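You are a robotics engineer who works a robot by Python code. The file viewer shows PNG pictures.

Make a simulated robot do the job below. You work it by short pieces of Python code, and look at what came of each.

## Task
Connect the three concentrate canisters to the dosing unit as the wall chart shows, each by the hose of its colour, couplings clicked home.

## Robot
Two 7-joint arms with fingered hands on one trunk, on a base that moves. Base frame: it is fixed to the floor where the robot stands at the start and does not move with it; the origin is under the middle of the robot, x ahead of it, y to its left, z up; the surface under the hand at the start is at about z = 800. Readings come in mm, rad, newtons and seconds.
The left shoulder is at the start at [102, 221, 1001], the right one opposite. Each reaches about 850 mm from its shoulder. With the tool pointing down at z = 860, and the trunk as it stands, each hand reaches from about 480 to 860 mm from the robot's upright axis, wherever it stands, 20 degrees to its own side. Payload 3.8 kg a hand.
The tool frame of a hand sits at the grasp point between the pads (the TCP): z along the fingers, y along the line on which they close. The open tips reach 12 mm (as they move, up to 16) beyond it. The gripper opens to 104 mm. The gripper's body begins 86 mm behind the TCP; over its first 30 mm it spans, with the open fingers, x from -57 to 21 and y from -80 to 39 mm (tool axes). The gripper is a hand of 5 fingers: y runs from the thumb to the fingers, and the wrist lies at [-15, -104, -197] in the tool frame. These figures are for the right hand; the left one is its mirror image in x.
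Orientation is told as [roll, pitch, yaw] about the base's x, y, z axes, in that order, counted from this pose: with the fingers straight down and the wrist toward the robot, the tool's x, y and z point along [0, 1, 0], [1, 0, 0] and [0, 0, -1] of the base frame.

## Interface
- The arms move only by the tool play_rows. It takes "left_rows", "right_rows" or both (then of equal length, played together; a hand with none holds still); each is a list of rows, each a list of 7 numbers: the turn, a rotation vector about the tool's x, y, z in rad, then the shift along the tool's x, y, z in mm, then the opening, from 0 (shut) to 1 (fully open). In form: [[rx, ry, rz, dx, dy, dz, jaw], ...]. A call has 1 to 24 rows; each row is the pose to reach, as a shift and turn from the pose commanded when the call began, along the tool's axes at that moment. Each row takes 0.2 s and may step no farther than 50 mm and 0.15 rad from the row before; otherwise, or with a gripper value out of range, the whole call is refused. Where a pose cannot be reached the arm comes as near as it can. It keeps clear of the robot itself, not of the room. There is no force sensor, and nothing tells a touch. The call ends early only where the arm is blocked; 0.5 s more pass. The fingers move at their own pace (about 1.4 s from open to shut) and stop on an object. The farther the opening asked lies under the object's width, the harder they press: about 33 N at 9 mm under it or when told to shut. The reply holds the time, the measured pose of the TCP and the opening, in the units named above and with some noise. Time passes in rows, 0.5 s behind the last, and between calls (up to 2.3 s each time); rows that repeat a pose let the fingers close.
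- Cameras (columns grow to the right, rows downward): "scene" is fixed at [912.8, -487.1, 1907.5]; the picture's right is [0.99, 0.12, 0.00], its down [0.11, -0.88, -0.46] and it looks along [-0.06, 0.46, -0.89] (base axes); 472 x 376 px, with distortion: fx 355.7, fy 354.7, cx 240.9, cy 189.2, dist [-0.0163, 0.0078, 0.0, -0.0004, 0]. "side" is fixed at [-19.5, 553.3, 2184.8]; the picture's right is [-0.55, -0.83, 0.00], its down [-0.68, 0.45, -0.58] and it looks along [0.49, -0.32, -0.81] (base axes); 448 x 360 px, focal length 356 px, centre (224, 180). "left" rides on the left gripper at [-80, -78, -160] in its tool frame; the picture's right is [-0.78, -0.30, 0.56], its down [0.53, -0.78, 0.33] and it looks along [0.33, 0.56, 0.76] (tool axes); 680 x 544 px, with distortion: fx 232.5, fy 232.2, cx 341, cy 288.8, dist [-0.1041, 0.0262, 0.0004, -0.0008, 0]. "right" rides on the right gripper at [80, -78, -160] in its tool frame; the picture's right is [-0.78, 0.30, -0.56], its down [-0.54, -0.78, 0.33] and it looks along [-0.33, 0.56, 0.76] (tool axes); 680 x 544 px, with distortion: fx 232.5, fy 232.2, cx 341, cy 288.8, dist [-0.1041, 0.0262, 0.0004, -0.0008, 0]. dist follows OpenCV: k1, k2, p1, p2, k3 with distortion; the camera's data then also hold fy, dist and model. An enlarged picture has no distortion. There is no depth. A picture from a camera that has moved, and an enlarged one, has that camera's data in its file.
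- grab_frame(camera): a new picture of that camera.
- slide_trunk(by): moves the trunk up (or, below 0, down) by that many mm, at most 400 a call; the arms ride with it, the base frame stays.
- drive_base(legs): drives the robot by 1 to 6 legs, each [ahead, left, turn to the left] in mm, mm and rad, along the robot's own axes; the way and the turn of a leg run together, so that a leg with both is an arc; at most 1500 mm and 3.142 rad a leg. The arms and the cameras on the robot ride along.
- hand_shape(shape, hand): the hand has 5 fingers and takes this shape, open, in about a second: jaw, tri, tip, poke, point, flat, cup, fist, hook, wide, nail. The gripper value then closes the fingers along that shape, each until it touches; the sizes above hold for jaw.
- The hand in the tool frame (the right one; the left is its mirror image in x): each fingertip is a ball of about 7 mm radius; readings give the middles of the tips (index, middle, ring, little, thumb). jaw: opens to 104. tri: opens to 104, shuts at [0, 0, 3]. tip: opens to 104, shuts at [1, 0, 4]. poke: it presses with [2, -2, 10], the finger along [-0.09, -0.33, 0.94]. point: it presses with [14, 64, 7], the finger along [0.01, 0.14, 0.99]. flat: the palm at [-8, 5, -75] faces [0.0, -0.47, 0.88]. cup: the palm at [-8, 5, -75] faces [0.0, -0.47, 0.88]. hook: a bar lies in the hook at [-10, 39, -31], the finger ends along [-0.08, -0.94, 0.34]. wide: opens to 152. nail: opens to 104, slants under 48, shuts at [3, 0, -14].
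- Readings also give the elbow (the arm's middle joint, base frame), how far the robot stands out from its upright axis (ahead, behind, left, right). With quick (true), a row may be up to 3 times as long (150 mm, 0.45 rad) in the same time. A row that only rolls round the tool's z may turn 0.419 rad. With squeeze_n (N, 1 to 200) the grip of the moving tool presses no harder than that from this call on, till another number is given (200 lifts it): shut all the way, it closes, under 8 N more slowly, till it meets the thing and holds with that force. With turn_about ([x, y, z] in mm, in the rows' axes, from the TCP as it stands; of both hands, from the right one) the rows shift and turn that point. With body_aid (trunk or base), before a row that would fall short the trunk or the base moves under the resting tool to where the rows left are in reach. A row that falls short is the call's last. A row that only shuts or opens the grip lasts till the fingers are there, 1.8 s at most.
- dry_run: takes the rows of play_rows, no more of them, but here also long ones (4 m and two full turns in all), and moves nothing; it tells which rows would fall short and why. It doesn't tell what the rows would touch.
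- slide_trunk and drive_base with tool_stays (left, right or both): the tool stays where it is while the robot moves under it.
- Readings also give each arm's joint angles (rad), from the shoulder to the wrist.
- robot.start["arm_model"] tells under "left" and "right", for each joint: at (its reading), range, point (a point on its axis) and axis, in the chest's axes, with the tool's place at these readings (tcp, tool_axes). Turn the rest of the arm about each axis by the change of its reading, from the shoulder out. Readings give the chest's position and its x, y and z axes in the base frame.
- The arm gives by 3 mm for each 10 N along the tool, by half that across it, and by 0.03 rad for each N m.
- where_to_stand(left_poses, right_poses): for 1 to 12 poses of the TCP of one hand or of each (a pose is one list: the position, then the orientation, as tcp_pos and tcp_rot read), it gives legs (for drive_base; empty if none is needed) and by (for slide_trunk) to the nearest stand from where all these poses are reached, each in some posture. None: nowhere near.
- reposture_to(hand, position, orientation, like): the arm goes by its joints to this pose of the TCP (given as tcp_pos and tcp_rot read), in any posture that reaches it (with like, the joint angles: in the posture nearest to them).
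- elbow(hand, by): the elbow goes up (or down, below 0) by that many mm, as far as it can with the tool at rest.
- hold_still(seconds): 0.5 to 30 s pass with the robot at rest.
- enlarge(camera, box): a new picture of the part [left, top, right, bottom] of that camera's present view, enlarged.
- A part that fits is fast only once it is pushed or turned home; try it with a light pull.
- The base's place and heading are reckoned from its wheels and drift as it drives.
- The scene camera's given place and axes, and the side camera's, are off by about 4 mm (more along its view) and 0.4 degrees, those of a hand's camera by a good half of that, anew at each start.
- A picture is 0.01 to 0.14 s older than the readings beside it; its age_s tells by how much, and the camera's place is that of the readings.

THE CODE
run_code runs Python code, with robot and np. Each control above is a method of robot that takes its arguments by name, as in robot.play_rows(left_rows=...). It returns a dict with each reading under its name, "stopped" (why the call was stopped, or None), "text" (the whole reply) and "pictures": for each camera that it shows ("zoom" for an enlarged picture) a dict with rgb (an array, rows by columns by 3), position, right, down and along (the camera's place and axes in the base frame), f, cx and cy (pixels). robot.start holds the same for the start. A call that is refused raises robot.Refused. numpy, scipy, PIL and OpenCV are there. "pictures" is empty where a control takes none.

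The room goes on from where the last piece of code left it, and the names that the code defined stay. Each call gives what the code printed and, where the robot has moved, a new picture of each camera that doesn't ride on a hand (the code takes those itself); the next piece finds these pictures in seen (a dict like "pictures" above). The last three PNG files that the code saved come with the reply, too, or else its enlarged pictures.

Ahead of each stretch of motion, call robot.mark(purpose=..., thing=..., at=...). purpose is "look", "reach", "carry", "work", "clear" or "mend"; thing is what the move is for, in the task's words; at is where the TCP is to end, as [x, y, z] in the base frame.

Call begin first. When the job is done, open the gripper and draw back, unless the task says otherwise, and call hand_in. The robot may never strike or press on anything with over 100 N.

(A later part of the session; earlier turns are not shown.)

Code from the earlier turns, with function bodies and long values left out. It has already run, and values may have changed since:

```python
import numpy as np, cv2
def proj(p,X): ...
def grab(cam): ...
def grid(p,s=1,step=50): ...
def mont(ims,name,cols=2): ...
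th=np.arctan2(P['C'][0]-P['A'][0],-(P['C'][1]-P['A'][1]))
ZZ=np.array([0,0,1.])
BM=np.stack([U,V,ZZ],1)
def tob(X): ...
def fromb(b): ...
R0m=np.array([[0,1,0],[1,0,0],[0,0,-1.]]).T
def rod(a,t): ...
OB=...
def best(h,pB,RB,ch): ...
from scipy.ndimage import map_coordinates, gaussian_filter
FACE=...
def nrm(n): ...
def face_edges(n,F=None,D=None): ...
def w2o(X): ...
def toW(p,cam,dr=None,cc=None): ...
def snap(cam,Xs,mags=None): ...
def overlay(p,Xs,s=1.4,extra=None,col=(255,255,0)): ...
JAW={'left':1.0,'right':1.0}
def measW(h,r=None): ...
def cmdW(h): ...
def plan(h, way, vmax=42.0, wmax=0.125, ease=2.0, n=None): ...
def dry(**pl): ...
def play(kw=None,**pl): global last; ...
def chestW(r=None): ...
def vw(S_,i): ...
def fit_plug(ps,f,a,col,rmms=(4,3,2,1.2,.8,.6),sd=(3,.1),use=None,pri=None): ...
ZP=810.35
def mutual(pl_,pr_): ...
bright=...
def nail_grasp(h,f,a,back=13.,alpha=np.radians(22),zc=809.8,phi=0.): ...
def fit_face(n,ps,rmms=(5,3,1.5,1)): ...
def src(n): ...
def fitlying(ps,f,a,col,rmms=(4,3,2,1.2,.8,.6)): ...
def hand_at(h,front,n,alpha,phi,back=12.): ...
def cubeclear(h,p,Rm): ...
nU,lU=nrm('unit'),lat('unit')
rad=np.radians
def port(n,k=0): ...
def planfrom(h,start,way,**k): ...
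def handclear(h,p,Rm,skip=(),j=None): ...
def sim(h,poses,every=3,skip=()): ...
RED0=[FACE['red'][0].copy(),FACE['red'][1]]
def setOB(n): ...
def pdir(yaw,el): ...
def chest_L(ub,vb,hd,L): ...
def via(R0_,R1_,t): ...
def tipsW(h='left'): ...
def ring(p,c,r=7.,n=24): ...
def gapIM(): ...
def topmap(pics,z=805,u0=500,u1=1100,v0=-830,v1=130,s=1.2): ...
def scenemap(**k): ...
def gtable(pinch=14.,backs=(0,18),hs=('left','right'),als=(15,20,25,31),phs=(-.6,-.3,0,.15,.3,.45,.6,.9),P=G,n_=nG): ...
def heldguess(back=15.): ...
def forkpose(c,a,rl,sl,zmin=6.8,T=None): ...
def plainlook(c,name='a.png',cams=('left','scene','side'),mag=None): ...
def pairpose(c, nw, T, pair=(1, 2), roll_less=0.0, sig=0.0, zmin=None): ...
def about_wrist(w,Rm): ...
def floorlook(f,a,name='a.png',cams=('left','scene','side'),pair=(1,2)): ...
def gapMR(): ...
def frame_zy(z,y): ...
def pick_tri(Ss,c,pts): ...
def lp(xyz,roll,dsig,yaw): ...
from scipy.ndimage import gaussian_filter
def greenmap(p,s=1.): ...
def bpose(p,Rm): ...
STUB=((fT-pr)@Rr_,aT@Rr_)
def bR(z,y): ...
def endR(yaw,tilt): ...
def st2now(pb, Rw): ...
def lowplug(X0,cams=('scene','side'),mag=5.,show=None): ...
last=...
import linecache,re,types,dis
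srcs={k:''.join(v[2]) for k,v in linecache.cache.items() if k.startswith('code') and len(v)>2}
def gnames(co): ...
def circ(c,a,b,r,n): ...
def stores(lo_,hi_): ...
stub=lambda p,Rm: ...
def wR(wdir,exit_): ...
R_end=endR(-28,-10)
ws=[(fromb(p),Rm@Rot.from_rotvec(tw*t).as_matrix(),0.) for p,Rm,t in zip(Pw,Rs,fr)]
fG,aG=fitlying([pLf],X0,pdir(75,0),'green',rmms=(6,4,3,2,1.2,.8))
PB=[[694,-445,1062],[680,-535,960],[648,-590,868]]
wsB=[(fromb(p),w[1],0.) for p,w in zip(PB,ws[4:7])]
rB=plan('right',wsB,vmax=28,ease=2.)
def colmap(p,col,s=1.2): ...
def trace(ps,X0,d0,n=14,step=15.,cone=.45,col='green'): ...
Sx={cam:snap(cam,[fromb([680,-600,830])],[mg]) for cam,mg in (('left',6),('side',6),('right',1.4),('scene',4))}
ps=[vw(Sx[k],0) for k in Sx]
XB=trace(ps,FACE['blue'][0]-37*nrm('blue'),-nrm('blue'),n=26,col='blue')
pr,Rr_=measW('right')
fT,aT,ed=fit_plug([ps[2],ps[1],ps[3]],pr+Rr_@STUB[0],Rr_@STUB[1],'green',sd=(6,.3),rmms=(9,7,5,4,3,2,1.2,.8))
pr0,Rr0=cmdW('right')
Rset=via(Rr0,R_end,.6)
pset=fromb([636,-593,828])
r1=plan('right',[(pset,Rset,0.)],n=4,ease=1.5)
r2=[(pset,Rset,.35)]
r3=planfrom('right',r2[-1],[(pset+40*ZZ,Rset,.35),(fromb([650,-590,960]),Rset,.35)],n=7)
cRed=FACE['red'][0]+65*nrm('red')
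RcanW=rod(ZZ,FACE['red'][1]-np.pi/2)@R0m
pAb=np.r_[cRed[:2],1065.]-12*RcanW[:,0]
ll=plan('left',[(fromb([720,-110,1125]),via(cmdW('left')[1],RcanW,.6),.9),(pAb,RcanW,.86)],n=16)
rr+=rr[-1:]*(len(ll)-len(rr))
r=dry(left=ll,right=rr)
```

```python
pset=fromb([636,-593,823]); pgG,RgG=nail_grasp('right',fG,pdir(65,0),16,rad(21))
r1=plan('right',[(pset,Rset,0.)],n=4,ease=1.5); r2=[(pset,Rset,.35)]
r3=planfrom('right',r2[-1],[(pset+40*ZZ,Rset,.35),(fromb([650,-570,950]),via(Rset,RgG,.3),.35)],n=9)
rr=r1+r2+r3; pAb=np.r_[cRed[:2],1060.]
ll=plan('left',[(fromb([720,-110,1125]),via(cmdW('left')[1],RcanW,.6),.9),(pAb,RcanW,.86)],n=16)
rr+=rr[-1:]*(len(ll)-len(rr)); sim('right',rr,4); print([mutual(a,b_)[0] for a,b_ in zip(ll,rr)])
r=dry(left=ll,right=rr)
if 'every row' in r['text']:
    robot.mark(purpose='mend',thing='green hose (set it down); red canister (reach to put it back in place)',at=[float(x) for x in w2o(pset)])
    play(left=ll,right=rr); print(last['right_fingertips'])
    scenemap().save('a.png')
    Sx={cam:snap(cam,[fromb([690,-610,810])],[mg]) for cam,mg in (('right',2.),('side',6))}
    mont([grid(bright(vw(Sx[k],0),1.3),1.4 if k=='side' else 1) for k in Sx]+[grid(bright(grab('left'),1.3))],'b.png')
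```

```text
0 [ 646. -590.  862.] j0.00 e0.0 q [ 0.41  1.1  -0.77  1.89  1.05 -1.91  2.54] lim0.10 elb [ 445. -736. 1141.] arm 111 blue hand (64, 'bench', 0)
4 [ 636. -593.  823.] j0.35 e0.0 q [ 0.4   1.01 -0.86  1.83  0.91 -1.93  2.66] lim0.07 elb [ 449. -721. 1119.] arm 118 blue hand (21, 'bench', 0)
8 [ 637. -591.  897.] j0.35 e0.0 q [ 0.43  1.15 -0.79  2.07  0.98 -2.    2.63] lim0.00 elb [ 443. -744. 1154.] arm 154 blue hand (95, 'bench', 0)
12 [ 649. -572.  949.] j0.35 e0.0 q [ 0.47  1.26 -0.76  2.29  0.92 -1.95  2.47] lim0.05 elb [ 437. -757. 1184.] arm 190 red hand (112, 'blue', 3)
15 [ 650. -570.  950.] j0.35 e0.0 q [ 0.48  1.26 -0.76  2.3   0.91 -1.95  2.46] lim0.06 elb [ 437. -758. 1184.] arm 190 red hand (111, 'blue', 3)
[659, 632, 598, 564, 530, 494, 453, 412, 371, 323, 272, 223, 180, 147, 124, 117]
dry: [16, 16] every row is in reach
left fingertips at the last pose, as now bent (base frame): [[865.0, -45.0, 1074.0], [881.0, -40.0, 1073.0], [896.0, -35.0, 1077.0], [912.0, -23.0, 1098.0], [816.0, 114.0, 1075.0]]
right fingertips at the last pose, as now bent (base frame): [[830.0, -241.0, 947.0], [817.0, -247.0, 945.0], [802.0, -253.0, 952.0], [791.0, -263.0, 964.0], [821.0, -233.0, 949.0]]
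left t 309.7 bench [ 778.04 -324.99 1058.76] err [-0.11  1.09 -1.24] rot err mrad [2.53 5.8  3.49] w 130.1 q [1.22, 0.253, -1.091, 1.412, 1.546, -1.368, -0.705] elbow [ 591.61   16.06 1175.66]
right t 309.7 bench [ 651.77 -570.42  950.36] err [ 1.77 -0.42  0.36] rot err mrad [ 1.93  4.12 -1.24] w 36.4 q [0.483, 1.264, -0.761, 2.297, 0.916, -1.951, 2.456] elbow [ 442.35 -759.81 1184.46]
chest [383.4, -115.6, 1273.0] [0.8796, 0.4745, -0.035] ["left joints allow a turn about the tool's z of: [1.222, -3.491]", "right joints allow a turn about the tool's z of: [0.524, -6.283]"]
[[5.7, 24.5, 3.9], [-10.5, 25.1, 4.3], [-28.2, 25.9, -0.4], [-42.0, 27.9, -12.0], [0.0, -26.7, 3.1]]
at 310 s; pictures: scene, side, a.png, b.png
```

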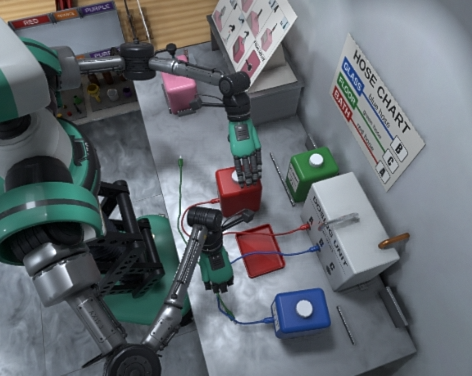

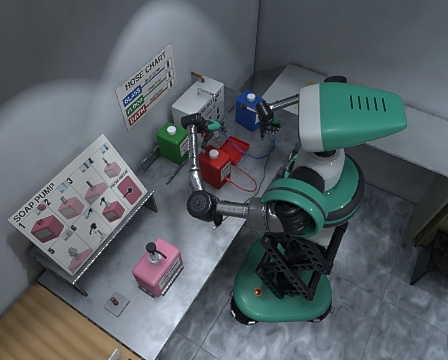

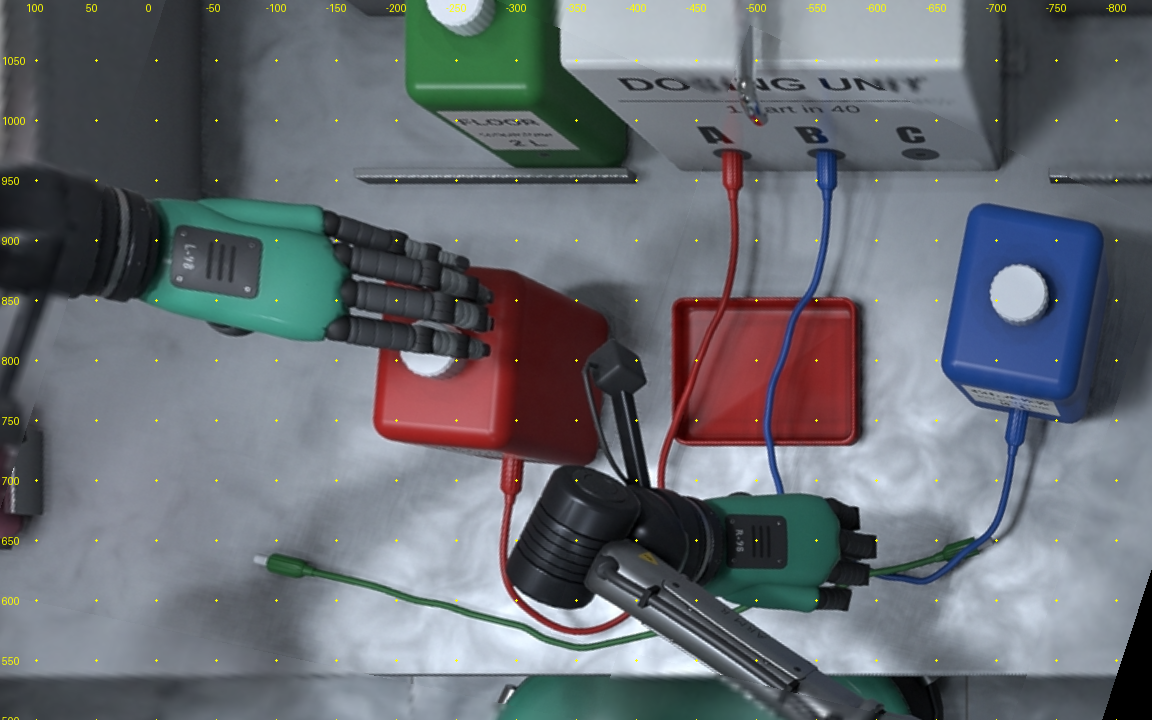

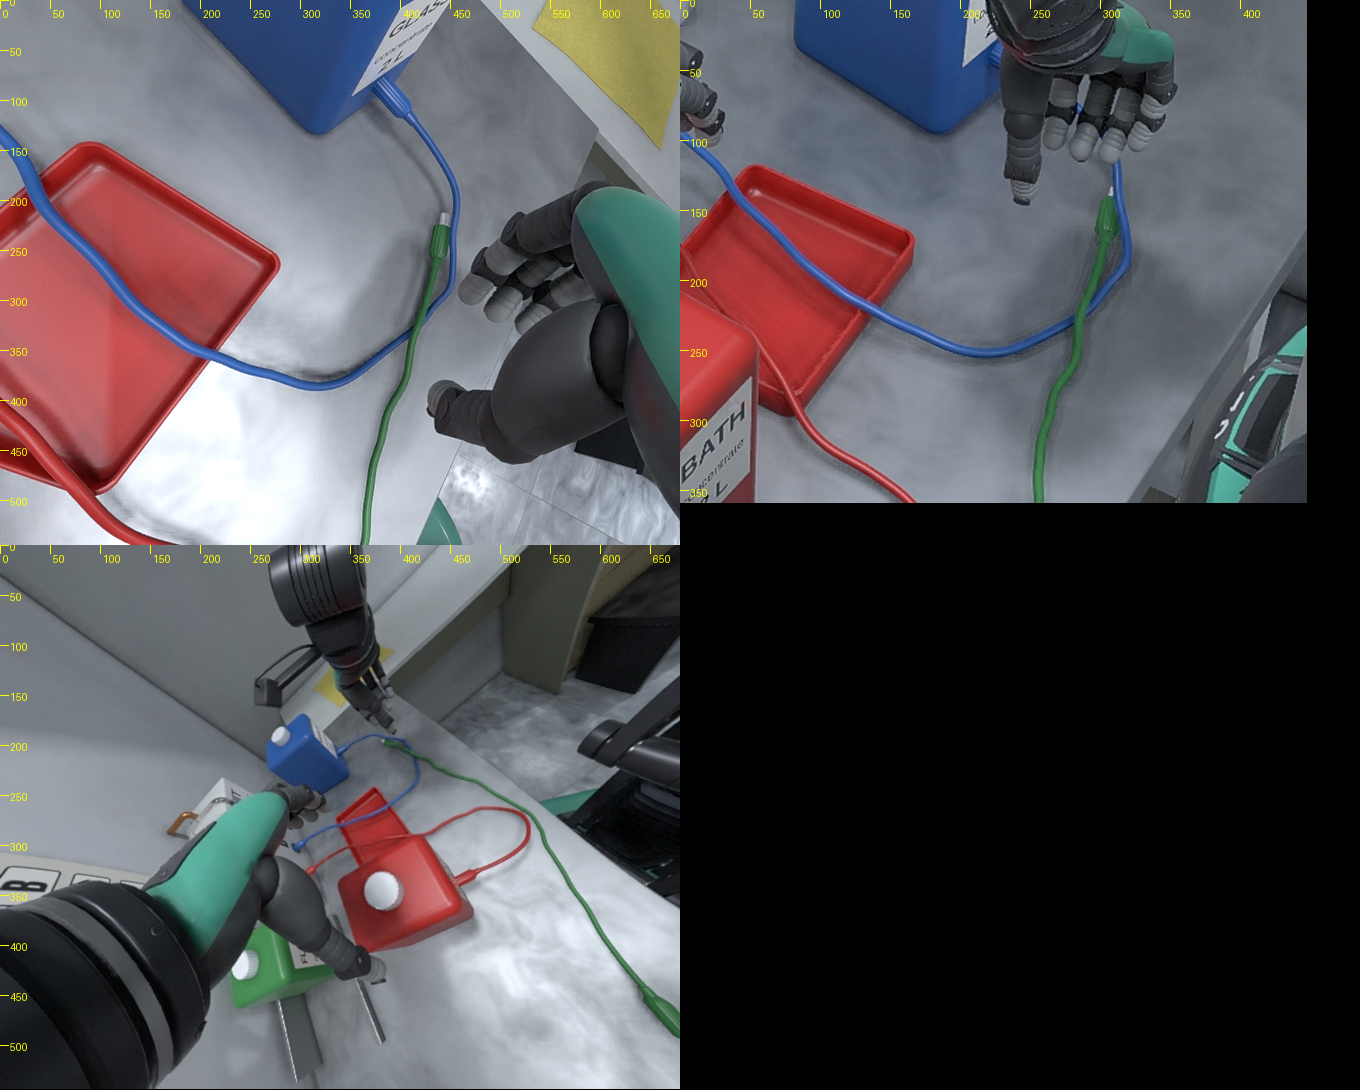

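```python
Sx={cam:snap(cam,[fromb([610,-360,820])],[mg]) for cam,mg in (('left',1.7),('side',3.),('scene',2.2))}; ps=[vw(Sx[k],0) for k in Sx]; ps[0]=vw(Sx['left'],-1)
Sg=snap('scene',[fromb([630,-105,810])]); fG,aG=fitlying([vw(Sg,0)],fromb([632,-92,ZP]),pdir(82,0),'green',rmms=(6,4,3,2,1.2,.8))
pRt=toW(grab('right'),'right')
XG=trace(ps,fG-36*aG,-aG,n=35); XR=trace(ps,FACE['red'][0]-37*nrm('red'),-nrm('red'),n=24,col='red')
print(tob(XG)[::2].round().tolist()); print(tob(XR).round().tolist())
mont([overlay(bright(p,1.3),np.vstack([XG,XR]),1.4 if i in(1,2) else 1) for i,p in enumerate(ps+[pRt])],'a.png')
```

```text
plug fit n [69] med 0.03 sd [0.22 0.32 0.31 0.73 0.36]
    green front [ 631.47 -100.91  810.35] yaw 76.7
[[623.0, -136.0, 810.0], [618.0, -165.0, 805.0], [610.0, -194.0, 805.0], [602.0, -222.0, 805.0], [597.0, -251.0, 811.0], [588.0, -278.0, 811.0], [580.0, -306.0, 805.0], [567.0, -333.0, 805.0], [563.0, -363.0, 805.0], [569.0, -392.0, 805.0], [576.0, -421.0, 805.0], [579.0, -451.0, 805.0], [591.0, -479.0, 805.0], [602.0, -506.0, 805.0], [610.0, -535.0, 805.0], [612.0, -565.0, 805.0], [622.0, -594.0, 805.0], [629.0, -623.0, 806.0]]
[[677.0, -317.0, 852.0], [662.0, -313.0, 852.0], [647.0, -312.0, 851.0], [632.0, -311.0, 850.0], [617.0, -313.0, 849.0], [604.0, -318.0, 844.0], [593.0, -326.0, 837.0], [585.0, -336.0, 829.0], [579.0, -347.0, 822.0], [576.0, -360.0, 815.0], [578.0, -372.0, 807.0], [584.0, -386.0, 804.0], [594.0, -397.0, 805.0], [605.0, -408.0, 805.0], [618.0, -415.0, 806.0], [632.0, -418.0, 805.0], [647.0, -422.0, 806.0], [661.0, -425.0, 807.0], [676.0, -427.0, 808.0], [691.0, -425.0, 813.0], [705.0, -425.0, 817.0], [719.0, -428.0, 821.0], [733.0, -433.0, 823.0], [745.0, -443.0, 824.0], [757.0, -449.0, 830.0]]
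at 310 s; pictures: a.png
```

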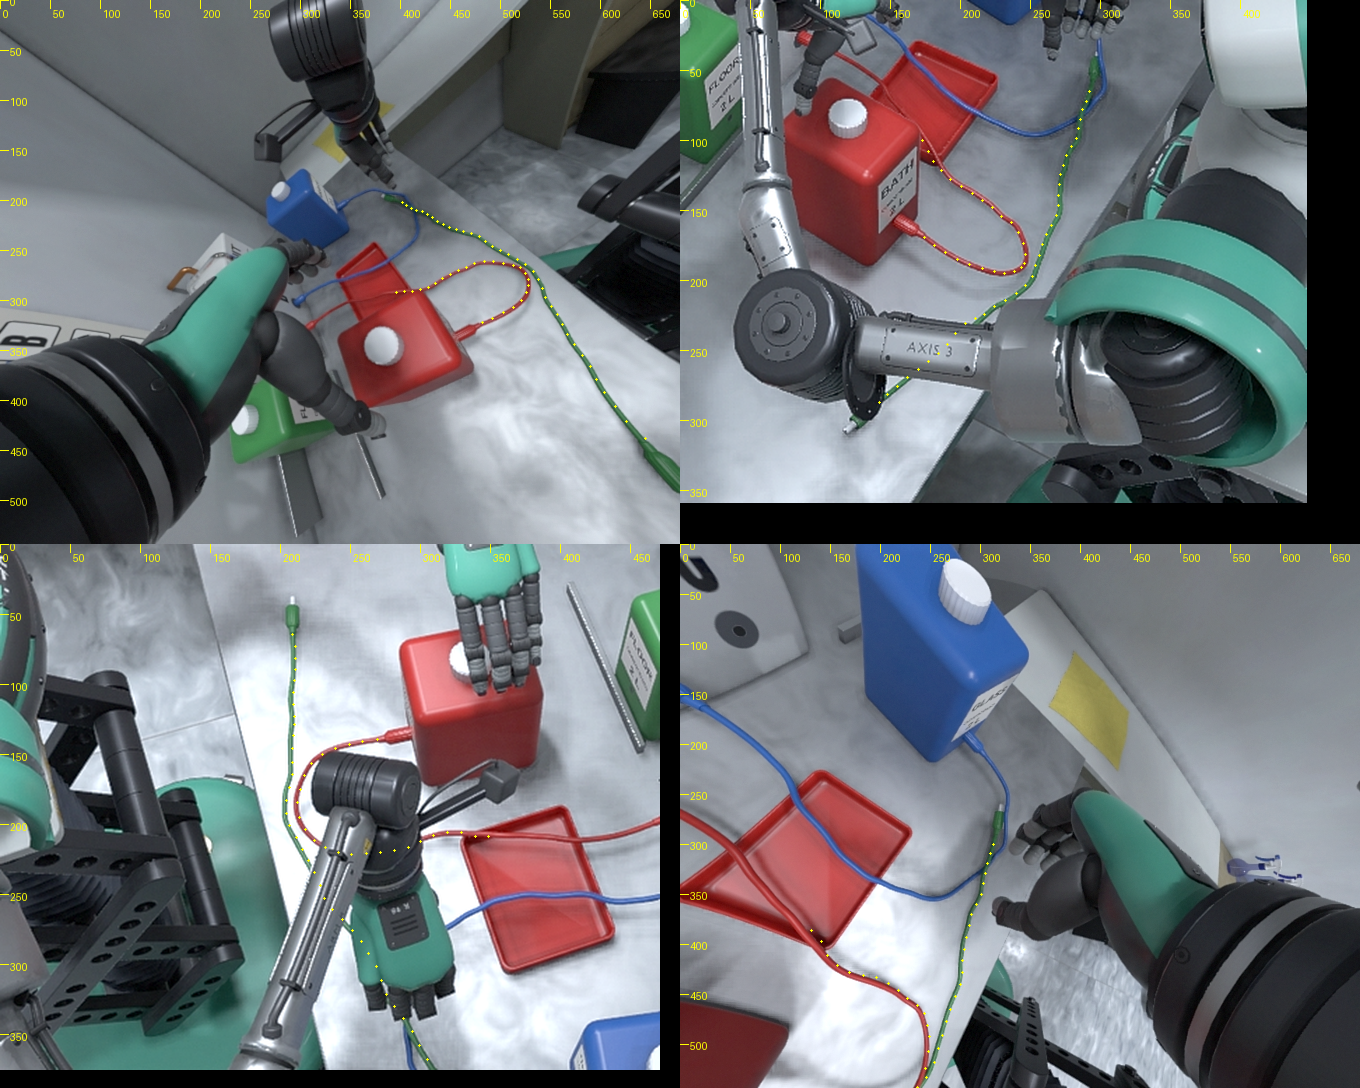

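```python
print(srcs['code199'][:3000])
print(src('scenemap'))
SS=snap('scene',[fromb([700,-400,830]),fromb([620,-250,810]),fromb([640,-640,810])],[2.0,4,5]); SD=snap('side',[fromb([720,-380,830])],[2.5])
mont([grid(bright(vw(SS,0),1.3),1.9),grid(bright(vw(SD,0),1.3),2.0),grid(bright(vw(SS,1),1.3),1.9),grid(bright(vw(SS,2),1.3),1.9)],'a.png')
mont([grid(bright(grab('left'),1.3),1.4),grid(bright(grab('right'),1.3),1.4)],'b.png')
```

```text
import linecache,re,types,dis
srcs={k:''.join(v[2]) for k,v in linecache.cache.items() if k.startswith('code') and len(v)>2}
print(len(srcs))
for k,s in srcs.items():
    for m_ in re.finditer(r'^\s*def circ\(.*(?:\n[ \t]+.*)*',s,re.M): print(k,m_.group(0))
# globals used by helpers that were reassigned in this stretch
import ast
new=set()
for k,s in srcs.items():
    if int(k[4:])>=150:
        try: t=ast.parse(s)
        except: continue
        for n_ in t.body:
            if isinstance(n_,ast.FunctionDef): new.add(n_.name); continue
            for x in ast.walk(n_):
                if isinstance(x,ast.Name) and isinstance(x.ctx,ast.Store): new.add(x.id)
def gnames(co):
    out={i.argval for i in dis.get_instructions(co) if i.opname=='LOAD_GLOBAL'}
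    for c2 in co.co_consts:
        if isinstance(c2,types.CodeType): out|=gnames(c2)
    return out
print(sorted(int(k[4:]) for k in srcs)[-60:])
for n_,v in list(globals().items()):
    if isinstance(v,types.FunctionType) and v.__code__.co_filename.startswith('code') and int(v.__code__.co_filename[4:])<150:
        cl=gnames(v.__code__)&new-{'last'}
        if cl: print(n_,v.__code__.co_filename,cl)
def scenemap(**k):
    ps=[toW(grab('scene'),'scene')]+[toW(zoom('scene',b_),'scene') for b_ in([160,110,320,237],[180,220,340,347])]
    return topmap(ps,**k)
at 310 s; pictures: a.png, b.png
```

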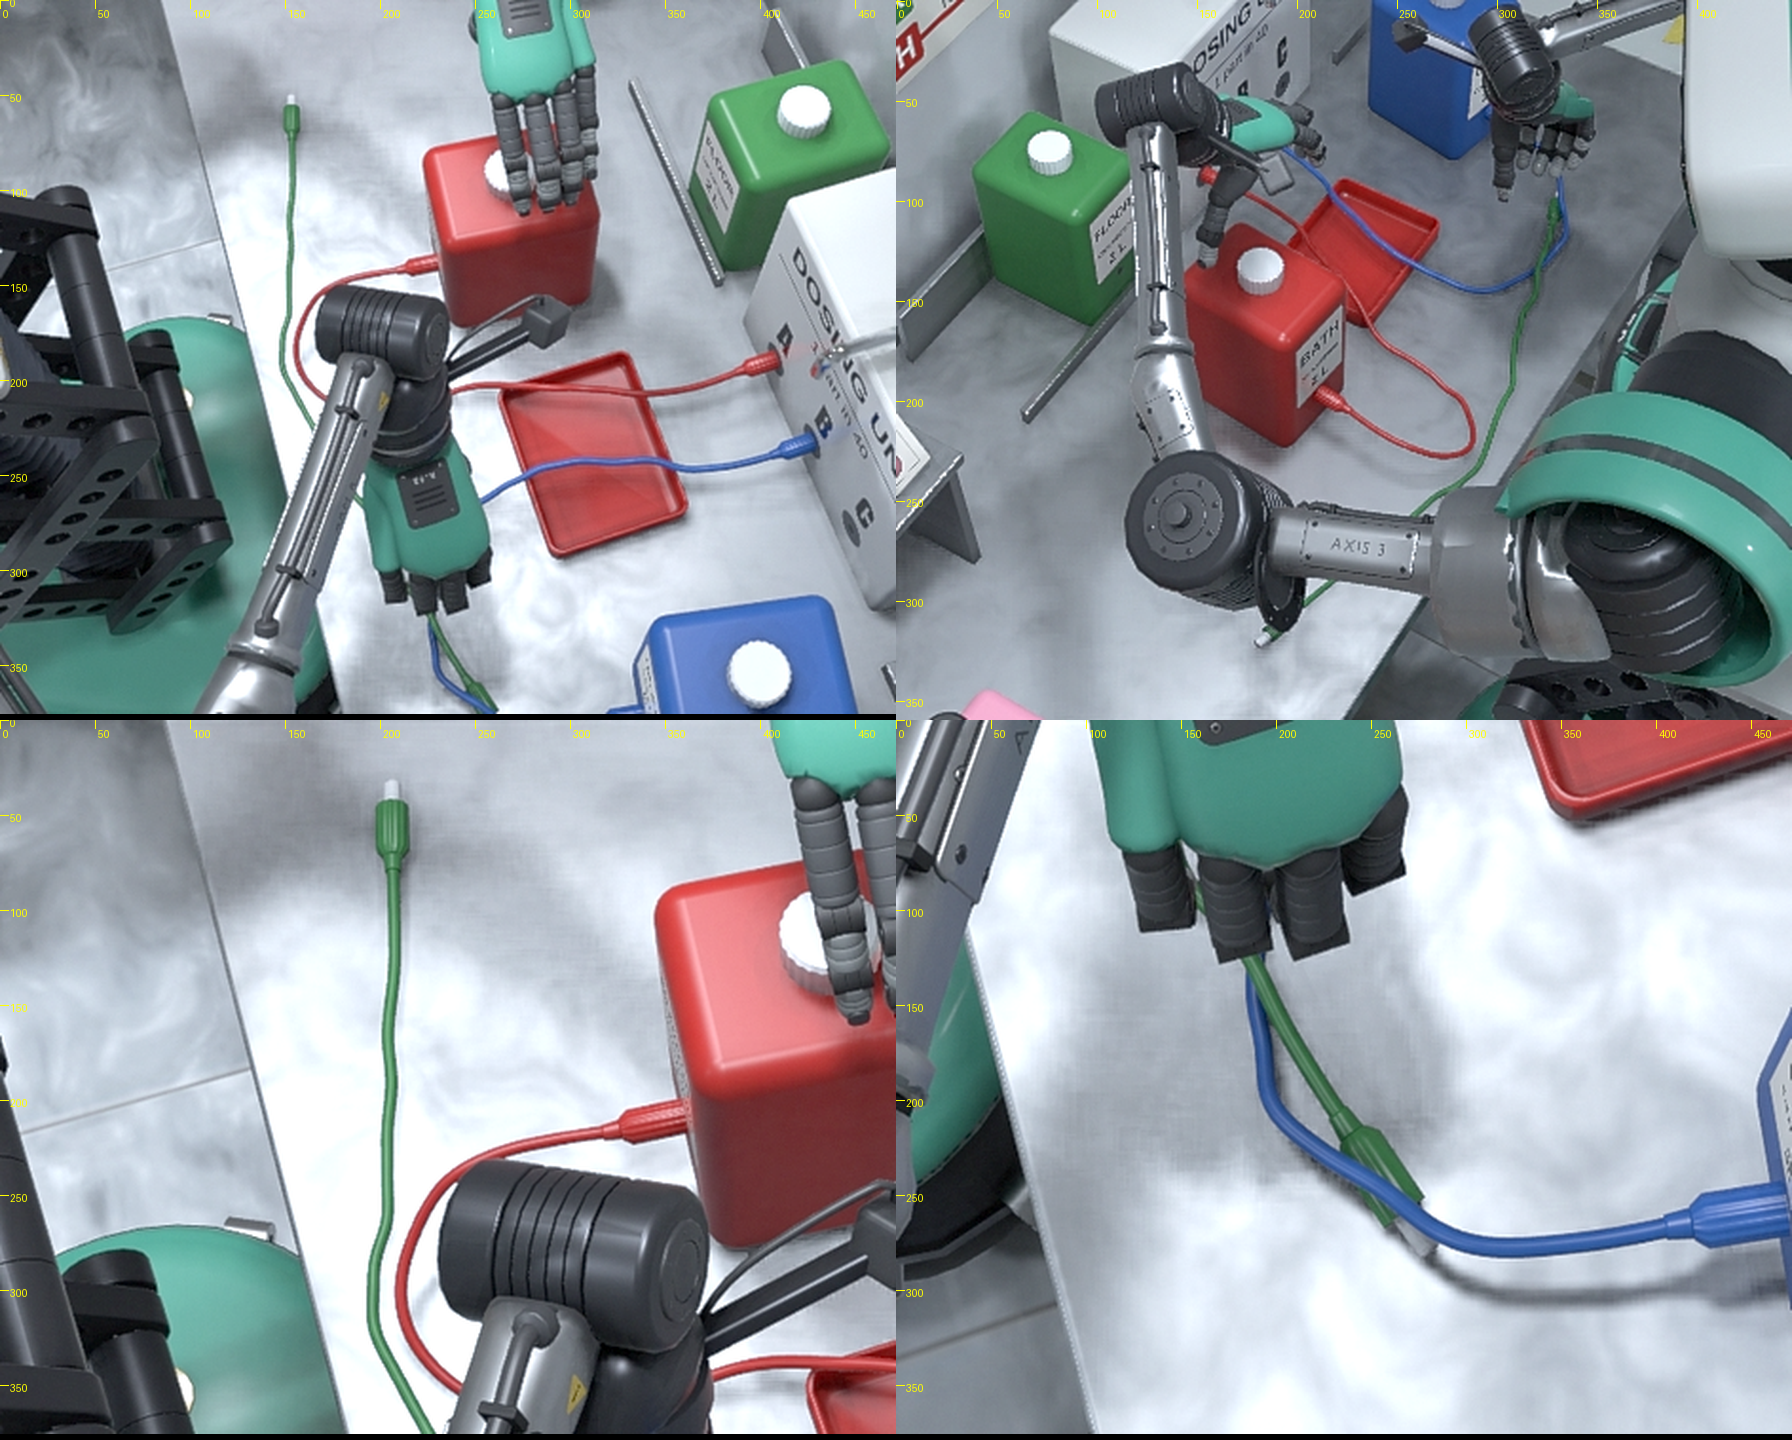

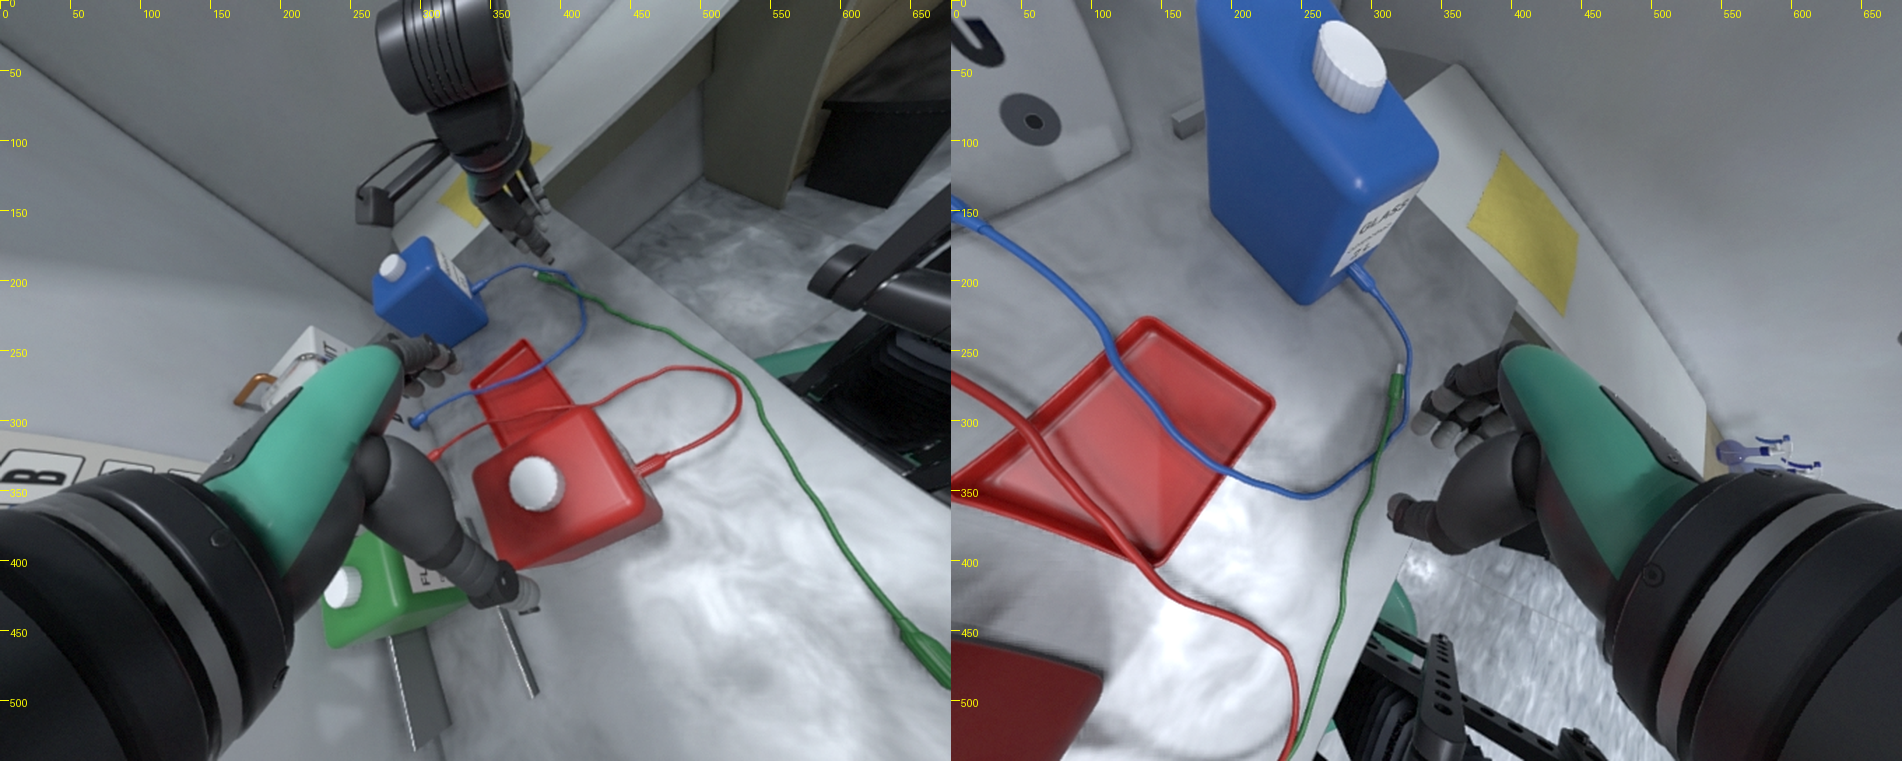

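```python
srcs={k:''.join(v[2]) for k,v in linecache.cache.items() if k.startswith('code') and len(v)>2}
print(OB.keys()); print('G',tob(port('green')),np.degrees(FACE['green'][1]-th),'blue yaw',np.degrees(FACE['blue'][1]-th),'RED0',tob(RED0[0]),np.degrees(RED0[1]-th))
cpW,caW=chestW(); chB=(tob(cpW),BM.T@caW); nG=nrm('green')
Fnow=[FACE['red'][0].copy(),FACE['red'][1]]
def clr(h,n,depth,al,ph,k=0):
    p,Rm=hand_at(h,port(n,k)+(depth-14)*nrm(n),nrm(n),rad(al),ph,back=16.); b=best(h,tob(p),BM.T@Rm,chB)
    hc=handclear(h,p,Rm,('bench',n),0.); return hc[:2],round(cubeclear(h,p,Rm)[0]),(None if b is None else (round(b[0],2),round(b[2][0]),b[2][1]))
for name,F in (('now',Fnow),('part',[fromb([700,-300,tob(Fnow[0])[2]]),th+rad(-1.7)]),('part2',[fromb([704,-296,tob(Fnow[0])[2]]),th+rad(1)]),('orig',list(RED0))):
    FACE['red']=F; setOB('red'); print(name)
    for al in(20,25):
        print('  al',al,[(ph,clr('right','green',-8,al,ph)) for ph in(0.15,.3,.45,.6)])
FACE['red']=Fnow; setOB('red')
```

```text
dict_keys(['red', 'redcap', 'blue', 'bluecap', 'green', 'greencap', 'unit', 'spout', 'tray', 'soap', 'pump', 'bench', 'wall', 'shelf', 'rail', 'side'])
G [ 956.13 -344.87  852.46] 0.011699678119893257 blue yaw -10.865487479907456 RED0 [ 686.82 -308.78  852.32] -1.7360495869443864
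now
  al 20 [(0.15, ((-12, 'red'), 56, (np.float64(-0.71), -18, 'red'))), (0.3, ((-10, 'red'), 58, (np.float64(-0.47), -12, 'red'))), (0.45, ((-9, 'red'), 61, (np.float64(-0.33), -8, 'red'))), (0.6, ((-8, 'red'), 53, (np.float64(-0.29), -7, 'red')))]
  al 25 [(0.15, ((-20, 'red'), 63, (np.float64(-1.14), -29, 'red'))), (0.3, ((-18, 'red'), 65, (np.float64(-0.89), -22, 'red'))), (0.45, ((-17, 'red'), 68, (np.float64(-0.73), -18, 'red'))), (0.6, ((-16, 'red'), 57, (np.float64(-0.69), -17, 'red')))]
part
  al 20 [(0.15, ((3, 'red'), 56, (np.float64(-0.25), -6, 'red'))), (0.3, ((4, 'red'), 58, (np.float64(-0.07), -2, 'red'))), (0.45, ((4, 'red'), 61, (np.float64(0.03), 1, 'red'))), (0.6, ((8, 'red'), 53, (np.float64(0.13), 3, 'red')))]
  al 25 [(0.15, ((-5, 'red'), 63, (np.float64(-0.73), -18, 'red'))), (0.3, ((-4, 'red'), 65, (np.float64(-0.54), -14, 'red'))), (0.45, ((-4, 'red'), 68, (np.float64(-0.43), -11, 'red'))), (0.6, ((-1, 'red'), 57, (np.float64(-0.33), -8, 'red')))]
part2
  al 20 [(0.15, ((-2, 'red'), 56, (np.float64(-0.37), -9, 'red'))), (0.3, ((-2, 'red'), 58, (np.float64(-0.21), -5, 'red'))), (0.45, ((0, 'red'), 61, (np.float64(-0.12), -3, 'red'))), (0.6, ((7, 'red'), 53, (np.float64(0.13), 3, 'red')))]
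  al 25 [(0.15, ((-9, 'red'), 63, (np.float64(-0.84), -21, 'red'))), (0.3, ((-10, 'red'), 65, (np.float64(-0.67), -17, 'red'))), (0.45, ((-8, 'red'), 68, (np.float64(-0.56), -14, 'red'))), (0.6, ((-1, 'red'), 57, (np.float64(-0.31), -8, 'red')))]
orig
  al 20 [(0.15, ((16, 'red'), 56, (np.float64(0.19), 5, 'red'))), (0.3, ((16, 'red'), 58, (np.float64(0.34), 8, 'red'))), (0.45, ((17, 'red'), 61, (np.float64(0.43), 11, 'red'))), (0.6, ((18, 'red'), 53, (np.float64(0.46), 11, 'red')))]
  al 25 [(0.15, ((8, 'red'), 63, (np.float64(-0.3), -8, 'red'))), (0.3, ((9, 'red'), 65, (np.float64(-0.15), -4, 'red'))), (0.45, ((9, 'red'), 68, (np.float64(-0.05), -1, 'red'))), (0.6, ((10, 'red'), 57, (np.float64(-0.02), 0, 'red')))]
at 310 s; pictures: none, as the robot has not moved
```

```python
SD=snap('side',[FACE['red'][0]+40*ZZ],[6]); print(fit_face('red',[vw(SD,0)]))
Ftg=[fromb([692,-299,tob(Fnow[0])[2]]),th+rad(-1.7)]
FACE['red']=Ftg; setOB('red')
for al in(10,15,20):
    print('  al',al,[(ph,clr('right','green',-8,al,ph),clr('right','green',14,al,ph)[:2]) for ph in(.3,.45,.6)])
FACE['red']=Fnow; setOB('red')
print('left',tob(measW('left')[0]),tob(cmdW('left')[0]),tob(cRed),(BM.T@RcanW).round(2), 'right',tob(measW('right')[0]),(BM.T@measW('right')[1]).round(2))
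print('tips',tob(tipsW('left')).round())
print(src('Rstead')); print(OB)
# left hand for port C and picks from other stands
for vb in(-270,-400,-500):
    ch=chest_L(317,vb,0.0,346); out=[]
    for al,ph in((30,.45),(30,.6),(30,.75)):
        p,Rm=hand_at('left',port('unit',-1),nU,rad(al),ph,back=16.); b=best('left',tob(p),BM.T@Rm,ch)
        out.append((ph,handclear('left',p,Rm,('bench','unit'),0.)[:2],round(cubeclear('left',p,Rm)[0]),None if b is None else (round(b[0],2),round(b[2][0]),b[2][1])))
    print(vb,out)
```

```text
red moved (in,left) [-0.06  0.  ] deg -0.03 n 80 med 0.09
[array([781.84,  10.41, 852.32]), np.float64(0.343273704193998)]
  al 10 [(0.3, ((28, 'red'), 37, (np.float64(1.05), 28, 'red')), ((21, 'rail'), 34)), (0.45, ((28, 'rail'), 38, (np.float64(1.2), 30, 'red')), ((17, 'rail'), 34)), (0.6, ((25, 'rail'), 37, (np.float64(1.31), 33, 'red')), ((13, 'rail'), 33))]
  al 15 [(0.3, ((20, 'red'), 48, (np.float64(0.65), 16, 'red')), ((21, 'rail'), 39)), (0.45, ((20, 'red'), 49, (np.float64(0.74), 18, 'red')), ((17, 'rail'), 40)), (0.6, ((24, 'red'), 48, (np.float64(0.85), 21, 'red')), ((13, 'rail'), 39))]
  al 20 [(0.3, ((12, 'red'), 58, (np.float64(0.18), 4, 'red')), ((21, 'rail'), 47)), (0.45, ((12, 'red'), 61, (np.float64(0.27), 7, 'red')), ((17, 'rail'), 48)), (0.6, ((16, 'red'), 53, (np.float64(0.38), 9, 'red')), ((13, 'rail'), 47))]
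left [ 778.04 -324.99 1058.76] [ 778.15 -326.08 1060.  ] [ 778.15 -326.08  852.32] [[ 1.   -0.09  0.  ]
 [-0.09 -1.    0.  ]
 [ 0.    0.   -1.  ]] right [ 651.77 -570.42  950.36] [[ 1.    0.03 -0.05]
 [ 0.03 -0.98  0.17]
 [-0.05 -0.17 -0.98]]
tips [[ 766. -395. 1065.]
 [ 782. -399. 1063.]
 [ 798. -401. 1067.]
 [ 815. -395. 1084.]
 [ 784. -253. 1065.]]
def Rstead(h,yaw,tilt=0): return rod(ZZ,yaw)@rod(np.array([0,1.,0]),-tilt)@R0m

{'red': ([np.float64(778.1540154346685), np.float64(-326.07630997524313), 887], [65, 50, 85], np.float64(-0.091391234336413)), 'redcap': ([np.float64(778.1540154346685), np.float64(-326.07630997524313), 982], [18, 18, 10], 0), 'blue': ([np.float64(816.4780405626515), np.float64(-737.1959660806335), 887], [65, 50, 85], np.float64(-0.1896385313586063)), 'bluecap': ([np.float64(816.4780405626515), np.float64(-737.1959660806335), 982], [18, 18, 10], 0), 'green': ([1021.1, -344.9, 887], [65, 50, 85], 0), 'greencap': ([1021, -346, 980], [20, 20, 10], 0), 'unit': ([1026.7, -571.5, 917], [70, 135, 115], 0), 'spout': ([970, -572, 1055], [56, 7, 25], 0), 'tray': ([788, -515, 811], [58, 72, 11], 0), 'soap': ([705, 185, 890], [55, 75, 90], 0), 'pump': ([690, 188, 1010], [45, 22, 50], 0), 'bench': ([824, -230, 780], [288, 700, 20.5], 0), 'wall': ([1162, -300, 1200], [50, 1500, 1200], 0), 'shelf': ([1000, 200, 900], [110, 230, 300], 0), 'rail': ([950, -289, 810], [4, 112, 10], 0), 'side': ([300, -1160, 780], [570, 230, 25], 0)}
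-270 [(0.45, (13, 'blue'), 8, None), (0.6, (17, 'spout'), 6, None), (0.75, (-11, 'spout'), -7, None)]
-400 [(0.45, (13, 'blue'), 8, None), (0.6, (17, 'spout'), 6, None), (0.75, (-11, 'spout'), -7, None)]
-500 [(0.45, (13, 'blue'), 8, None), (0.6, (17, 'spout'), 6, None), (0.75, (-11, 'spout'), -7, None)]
at 310 s; pictures: 1295_zoom.png
```

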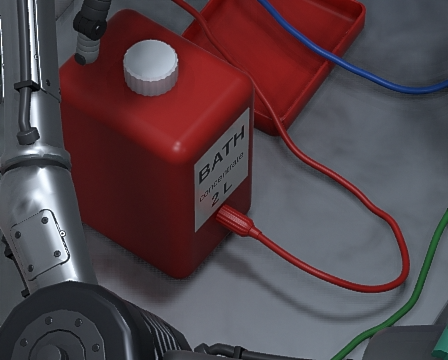

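```python
robot.mark(purpose='mend',thing='red canister, to put it back in its place',at=[float(x) for x in w2o(np.r_[cRed[:2],950.])])
pR0=cmdW('right')
last=robot.hand_shape(shape='nail',hand='right'); JAW['right']=1.; print(last['right_fingertips'],tob(measW('right')[0]))
pC_=np.r_[cRed[:2],950.]
ll=plan('left',[(pC_+45*ZZ,RcanW,.86),(pC_,RcanW,.8)],n=7)+[(pC_,RcanW,j) for j in(.73,.66,.61,.61,.61)]
pgG,RgG=nail_grasp('right',fG,aG,16,rad(17)); pr0,Rr0=cmdW('right')
rr=plan('right',[(fromb([625,-480,925]),via(Rr0,RgG,.25),.24)],n=len(ll))
sim('left',ll,4,('bench','red','redcap')); sim('right',rr,4); print([mutual(a_,b_)[0] for a_,b_ in zip(ll,rr)])
r=dry(left=ll)
if 'every row' in r['text']:
    r=play(dict(squeeze_n=40),left=ll); print(r['left_fingertips'],tob(tipsW('left')).round())
    SD=snap('side',[FACE['red'][0]+40*ZZ],[5]); SS=snap('scene',[fromb([720,-330,880])],[4])
    print(fit_face('red',[vw(SD,0)]))
    mont([grid(bright(vw(SD,0),1.3),1.8),grid(bright(vw(SS,0),1.3),1.7),grid(bright(grab('left'),1.3),1.2),grid(bright(grab('right'),1.3),1.2)],'a.png')
```

```text
[[-0.1, 58.5, 2.0], [-9.5, -5.1, -42.6], [-25.2, -7.8, -50.1], [-36.3, -7.2, -58.4], [-0.1, -59.1, 2.2]] [ 651.87 -570.68  950.26]
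0 [ 778. -326. 1054.] j0.86 e0.0 q [ 1.21  0.26 -1.09  1.42  1.54 -1.36 -0.71] lim0.65 elb [ 592.   17. 1173.] arm 144 pump hand (168, 'unit', 11)
4 [ 778. -326.  972.] j0.83 e0.0 q [ 1.09  0.26 -1.15  1.36  1.48 -1.24 -0.81] lim0.66 elb [ 578.   16. 1140.] arm 103 redcap hand (141, 'green', 11)
8 [ 778. -326.  950.] j0.66 e0.0 q [ 1.06  0.25 -1.17  1.33  1.47 -1.21 -0.85] lim0.65 elb [ 574.   13. 1132.] arm 83 redcap hand (134, 'green', 11)
11 [ 778. -326.  950.] j0.61 e0.0 q [ 1.06  0.25 -1.17  1.33  1.47 -1.21 -0.85] lim0.65 elb [ 574.   13. 1132.] arm 83 redcap hand (134, 'green', 11)
0 [ 649. -568.  949.] j0.98 e0.0 q [ 0.48  1.26 -0.77  2.31  0.9  -1.95  2.46] lim0.06 elb [ 438. -758. 1183.] arm 189 red hand (113, 'blue', 3)
4 [ 640. -534.  940.] j0.70 e0.0 q [ 0.47  1.2  -0.83  2.38  0.79 -1.95  2.45] lim0.06 elb [ 443. -749. 1165.] arm 171 red hand (122, 'bench', 0)
8 [ 630. -498.  930.] j0.39 e0.0 q [ 0.47  1.12 -0.92  2.43  0.65 -1.96  2.43] lim0.05 elb [ 450. -737. 1144.] arm 159 red hand (123, 'bench', 0)
11 [ 625. -480.  925.] j0.24 e0.0 q [ 0.47  1.08 -0.97  2.45  0.57 -1.96  2.41] lim0.05 elb [ 453. -730. 1134.] arm 155 red hand (118, 'red', 5)
[115, 113, 113, 113, 115, 117, 115, 110, 107, 105, 104, 103]
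dry: [12] every row is in reach
left fingertips at the last pose, as now bent (base frame): [[861.0, -34.0, 956.0], [877.0, -30.0, 954.0], [892.0, -24.0, 959.0], [905.0, -12.0, 976.0], [819.0, 104.0, 956.0]]
left t 314.7 bench [ 780.76 -325.78  950.96] err [2.6  0.29 0.96] rot err mrad [-6.88  1.63  1.48] w 96.5 q [1.065, 0.251, -1.166, 1.325, 1.482, -1.211, -0.857] elbow [ 576.81   12.04 1132.76]
chest [382.8, -115.7, 1274.4] [0.8797, 0.4744, -0.0343] ["left joints allow a turn about the tool's z of: [1.047, -2.443]"]
[[-5.2, 62.1, 0.9], [11.8, 58.1, 2.6], [28.1, 55.6, -0.1], [41.6, 55.8, -17.5], [-0.1, -60.0, 0.4]] [[ 770. -387.  950.]
 [ 787. -385.  949.]
 [ 804. -384.  951.]
 [ 817. -385.  969.]
 [ 786. -266.  950.]]
red moved (in,left) [0.05 0.03] deg -0.12 n 80 med 0.09
[array([781.93,  10.47, 852.32]), np.float64(0.3416162758574293)]
at 316 s; pictures: scene, side, a.png
```

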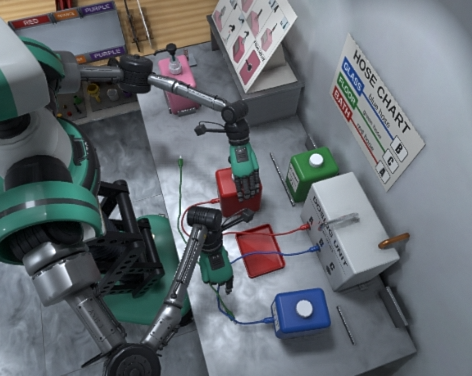

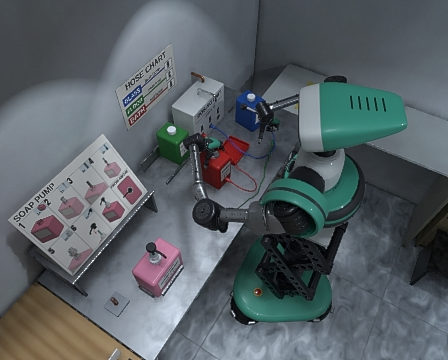

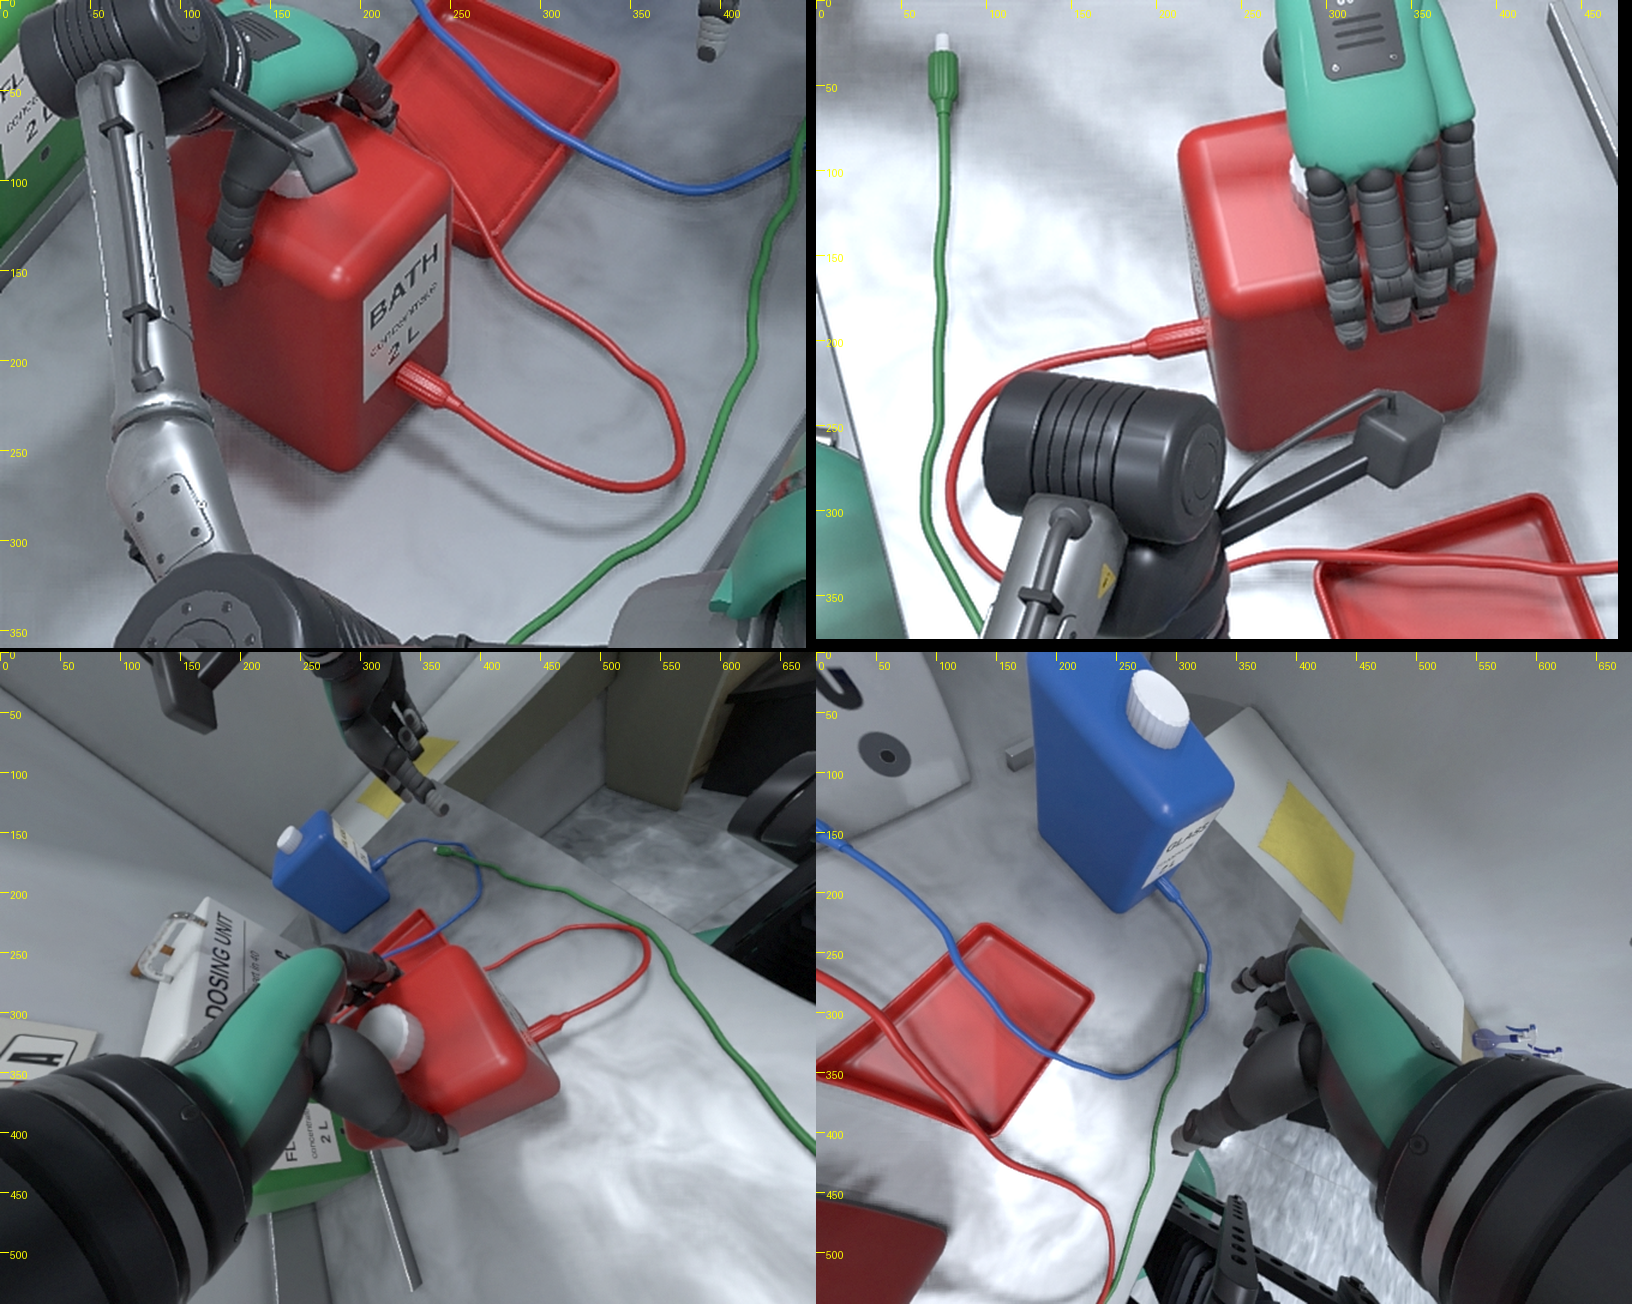

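```python
p0,Rc=cmdW('left'); cNew=Ftg[0]+65*np.array([np.cos(Ftg[1]),np.sin(Ftg[1]),0]); dC=cNew-cRed; dC[2]=0; Rn=rod(ZZ,Ftg[1]-Fnow[1])@Rc
ll=[(p0+f_*dC+dz*ZZ,via(Rc,Rn,f_),.61) for f_,dz in((0,4),(0,9),(.08,11),(.35,11),(.68,11),(.93,10),(1,6),(1,2),(1,0))]
robot.mark(purpose='mend',thing='red canister, back to its place',at=[float(x) for x in w2o(ll[-1][0])])
r=play(left=ll); print(r['left_fingertips'])
FACE['red']=[Ftg[0].copy(),Ftg[1]]
SD=snap('side',[FACE['red'][0]+40*ZZ,fromb([640,-340,830])],[6,4.5]); SS=snap('scene',[fromb([660,-330,860])],[4])
FACE['red']=fit_face('red',[vw(SD,0)]); setOB('red'); print(tob(FACE['red'][0]),np.degrees(FACE['red'][1]-th))
mont([overlay(bright(vw(SD,1),1.3),face_edges('red')[0],1.8),grid(bright(vw(SS,0),1.3),1.7),grid(bright(grab('left'),1.3),1.2),grid(bright(grab('right'),1.3),1.2)],'a.png')
```

```text
left t 318.2 bench [ 760.21 -303.12  957.86] err [ 3.24 -2.19  7.86] rot err mrad [-15.99   0.44   4.77] w 98.0 q [1.031, 0.384, -1.166, 1.518, 1.457, -1.173, -0.733] elbow [ 557.17   51.65 1132.26]
chest [384.1, -116.2, 1273.7] [0.8796, 0.4745, -0.0343] ["left joints allow a turn about the tool's z of: [2.269, -2.269]"]
[[-5.2, 61.2, 1.5], [12.2, 57.3, 4.2], [28.1, 57.9, -0.1], [42.8, 57.1, -20.1], [1.8, -54.0, 3.1]]
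red moved (in,left) [ 3.84 -7.08] deg 0.57 n 80 med 0.05
[ 695.63 -306.19  852.32] -1.1324777565057011
at 319 s; pictures: scene, side, a.png
```

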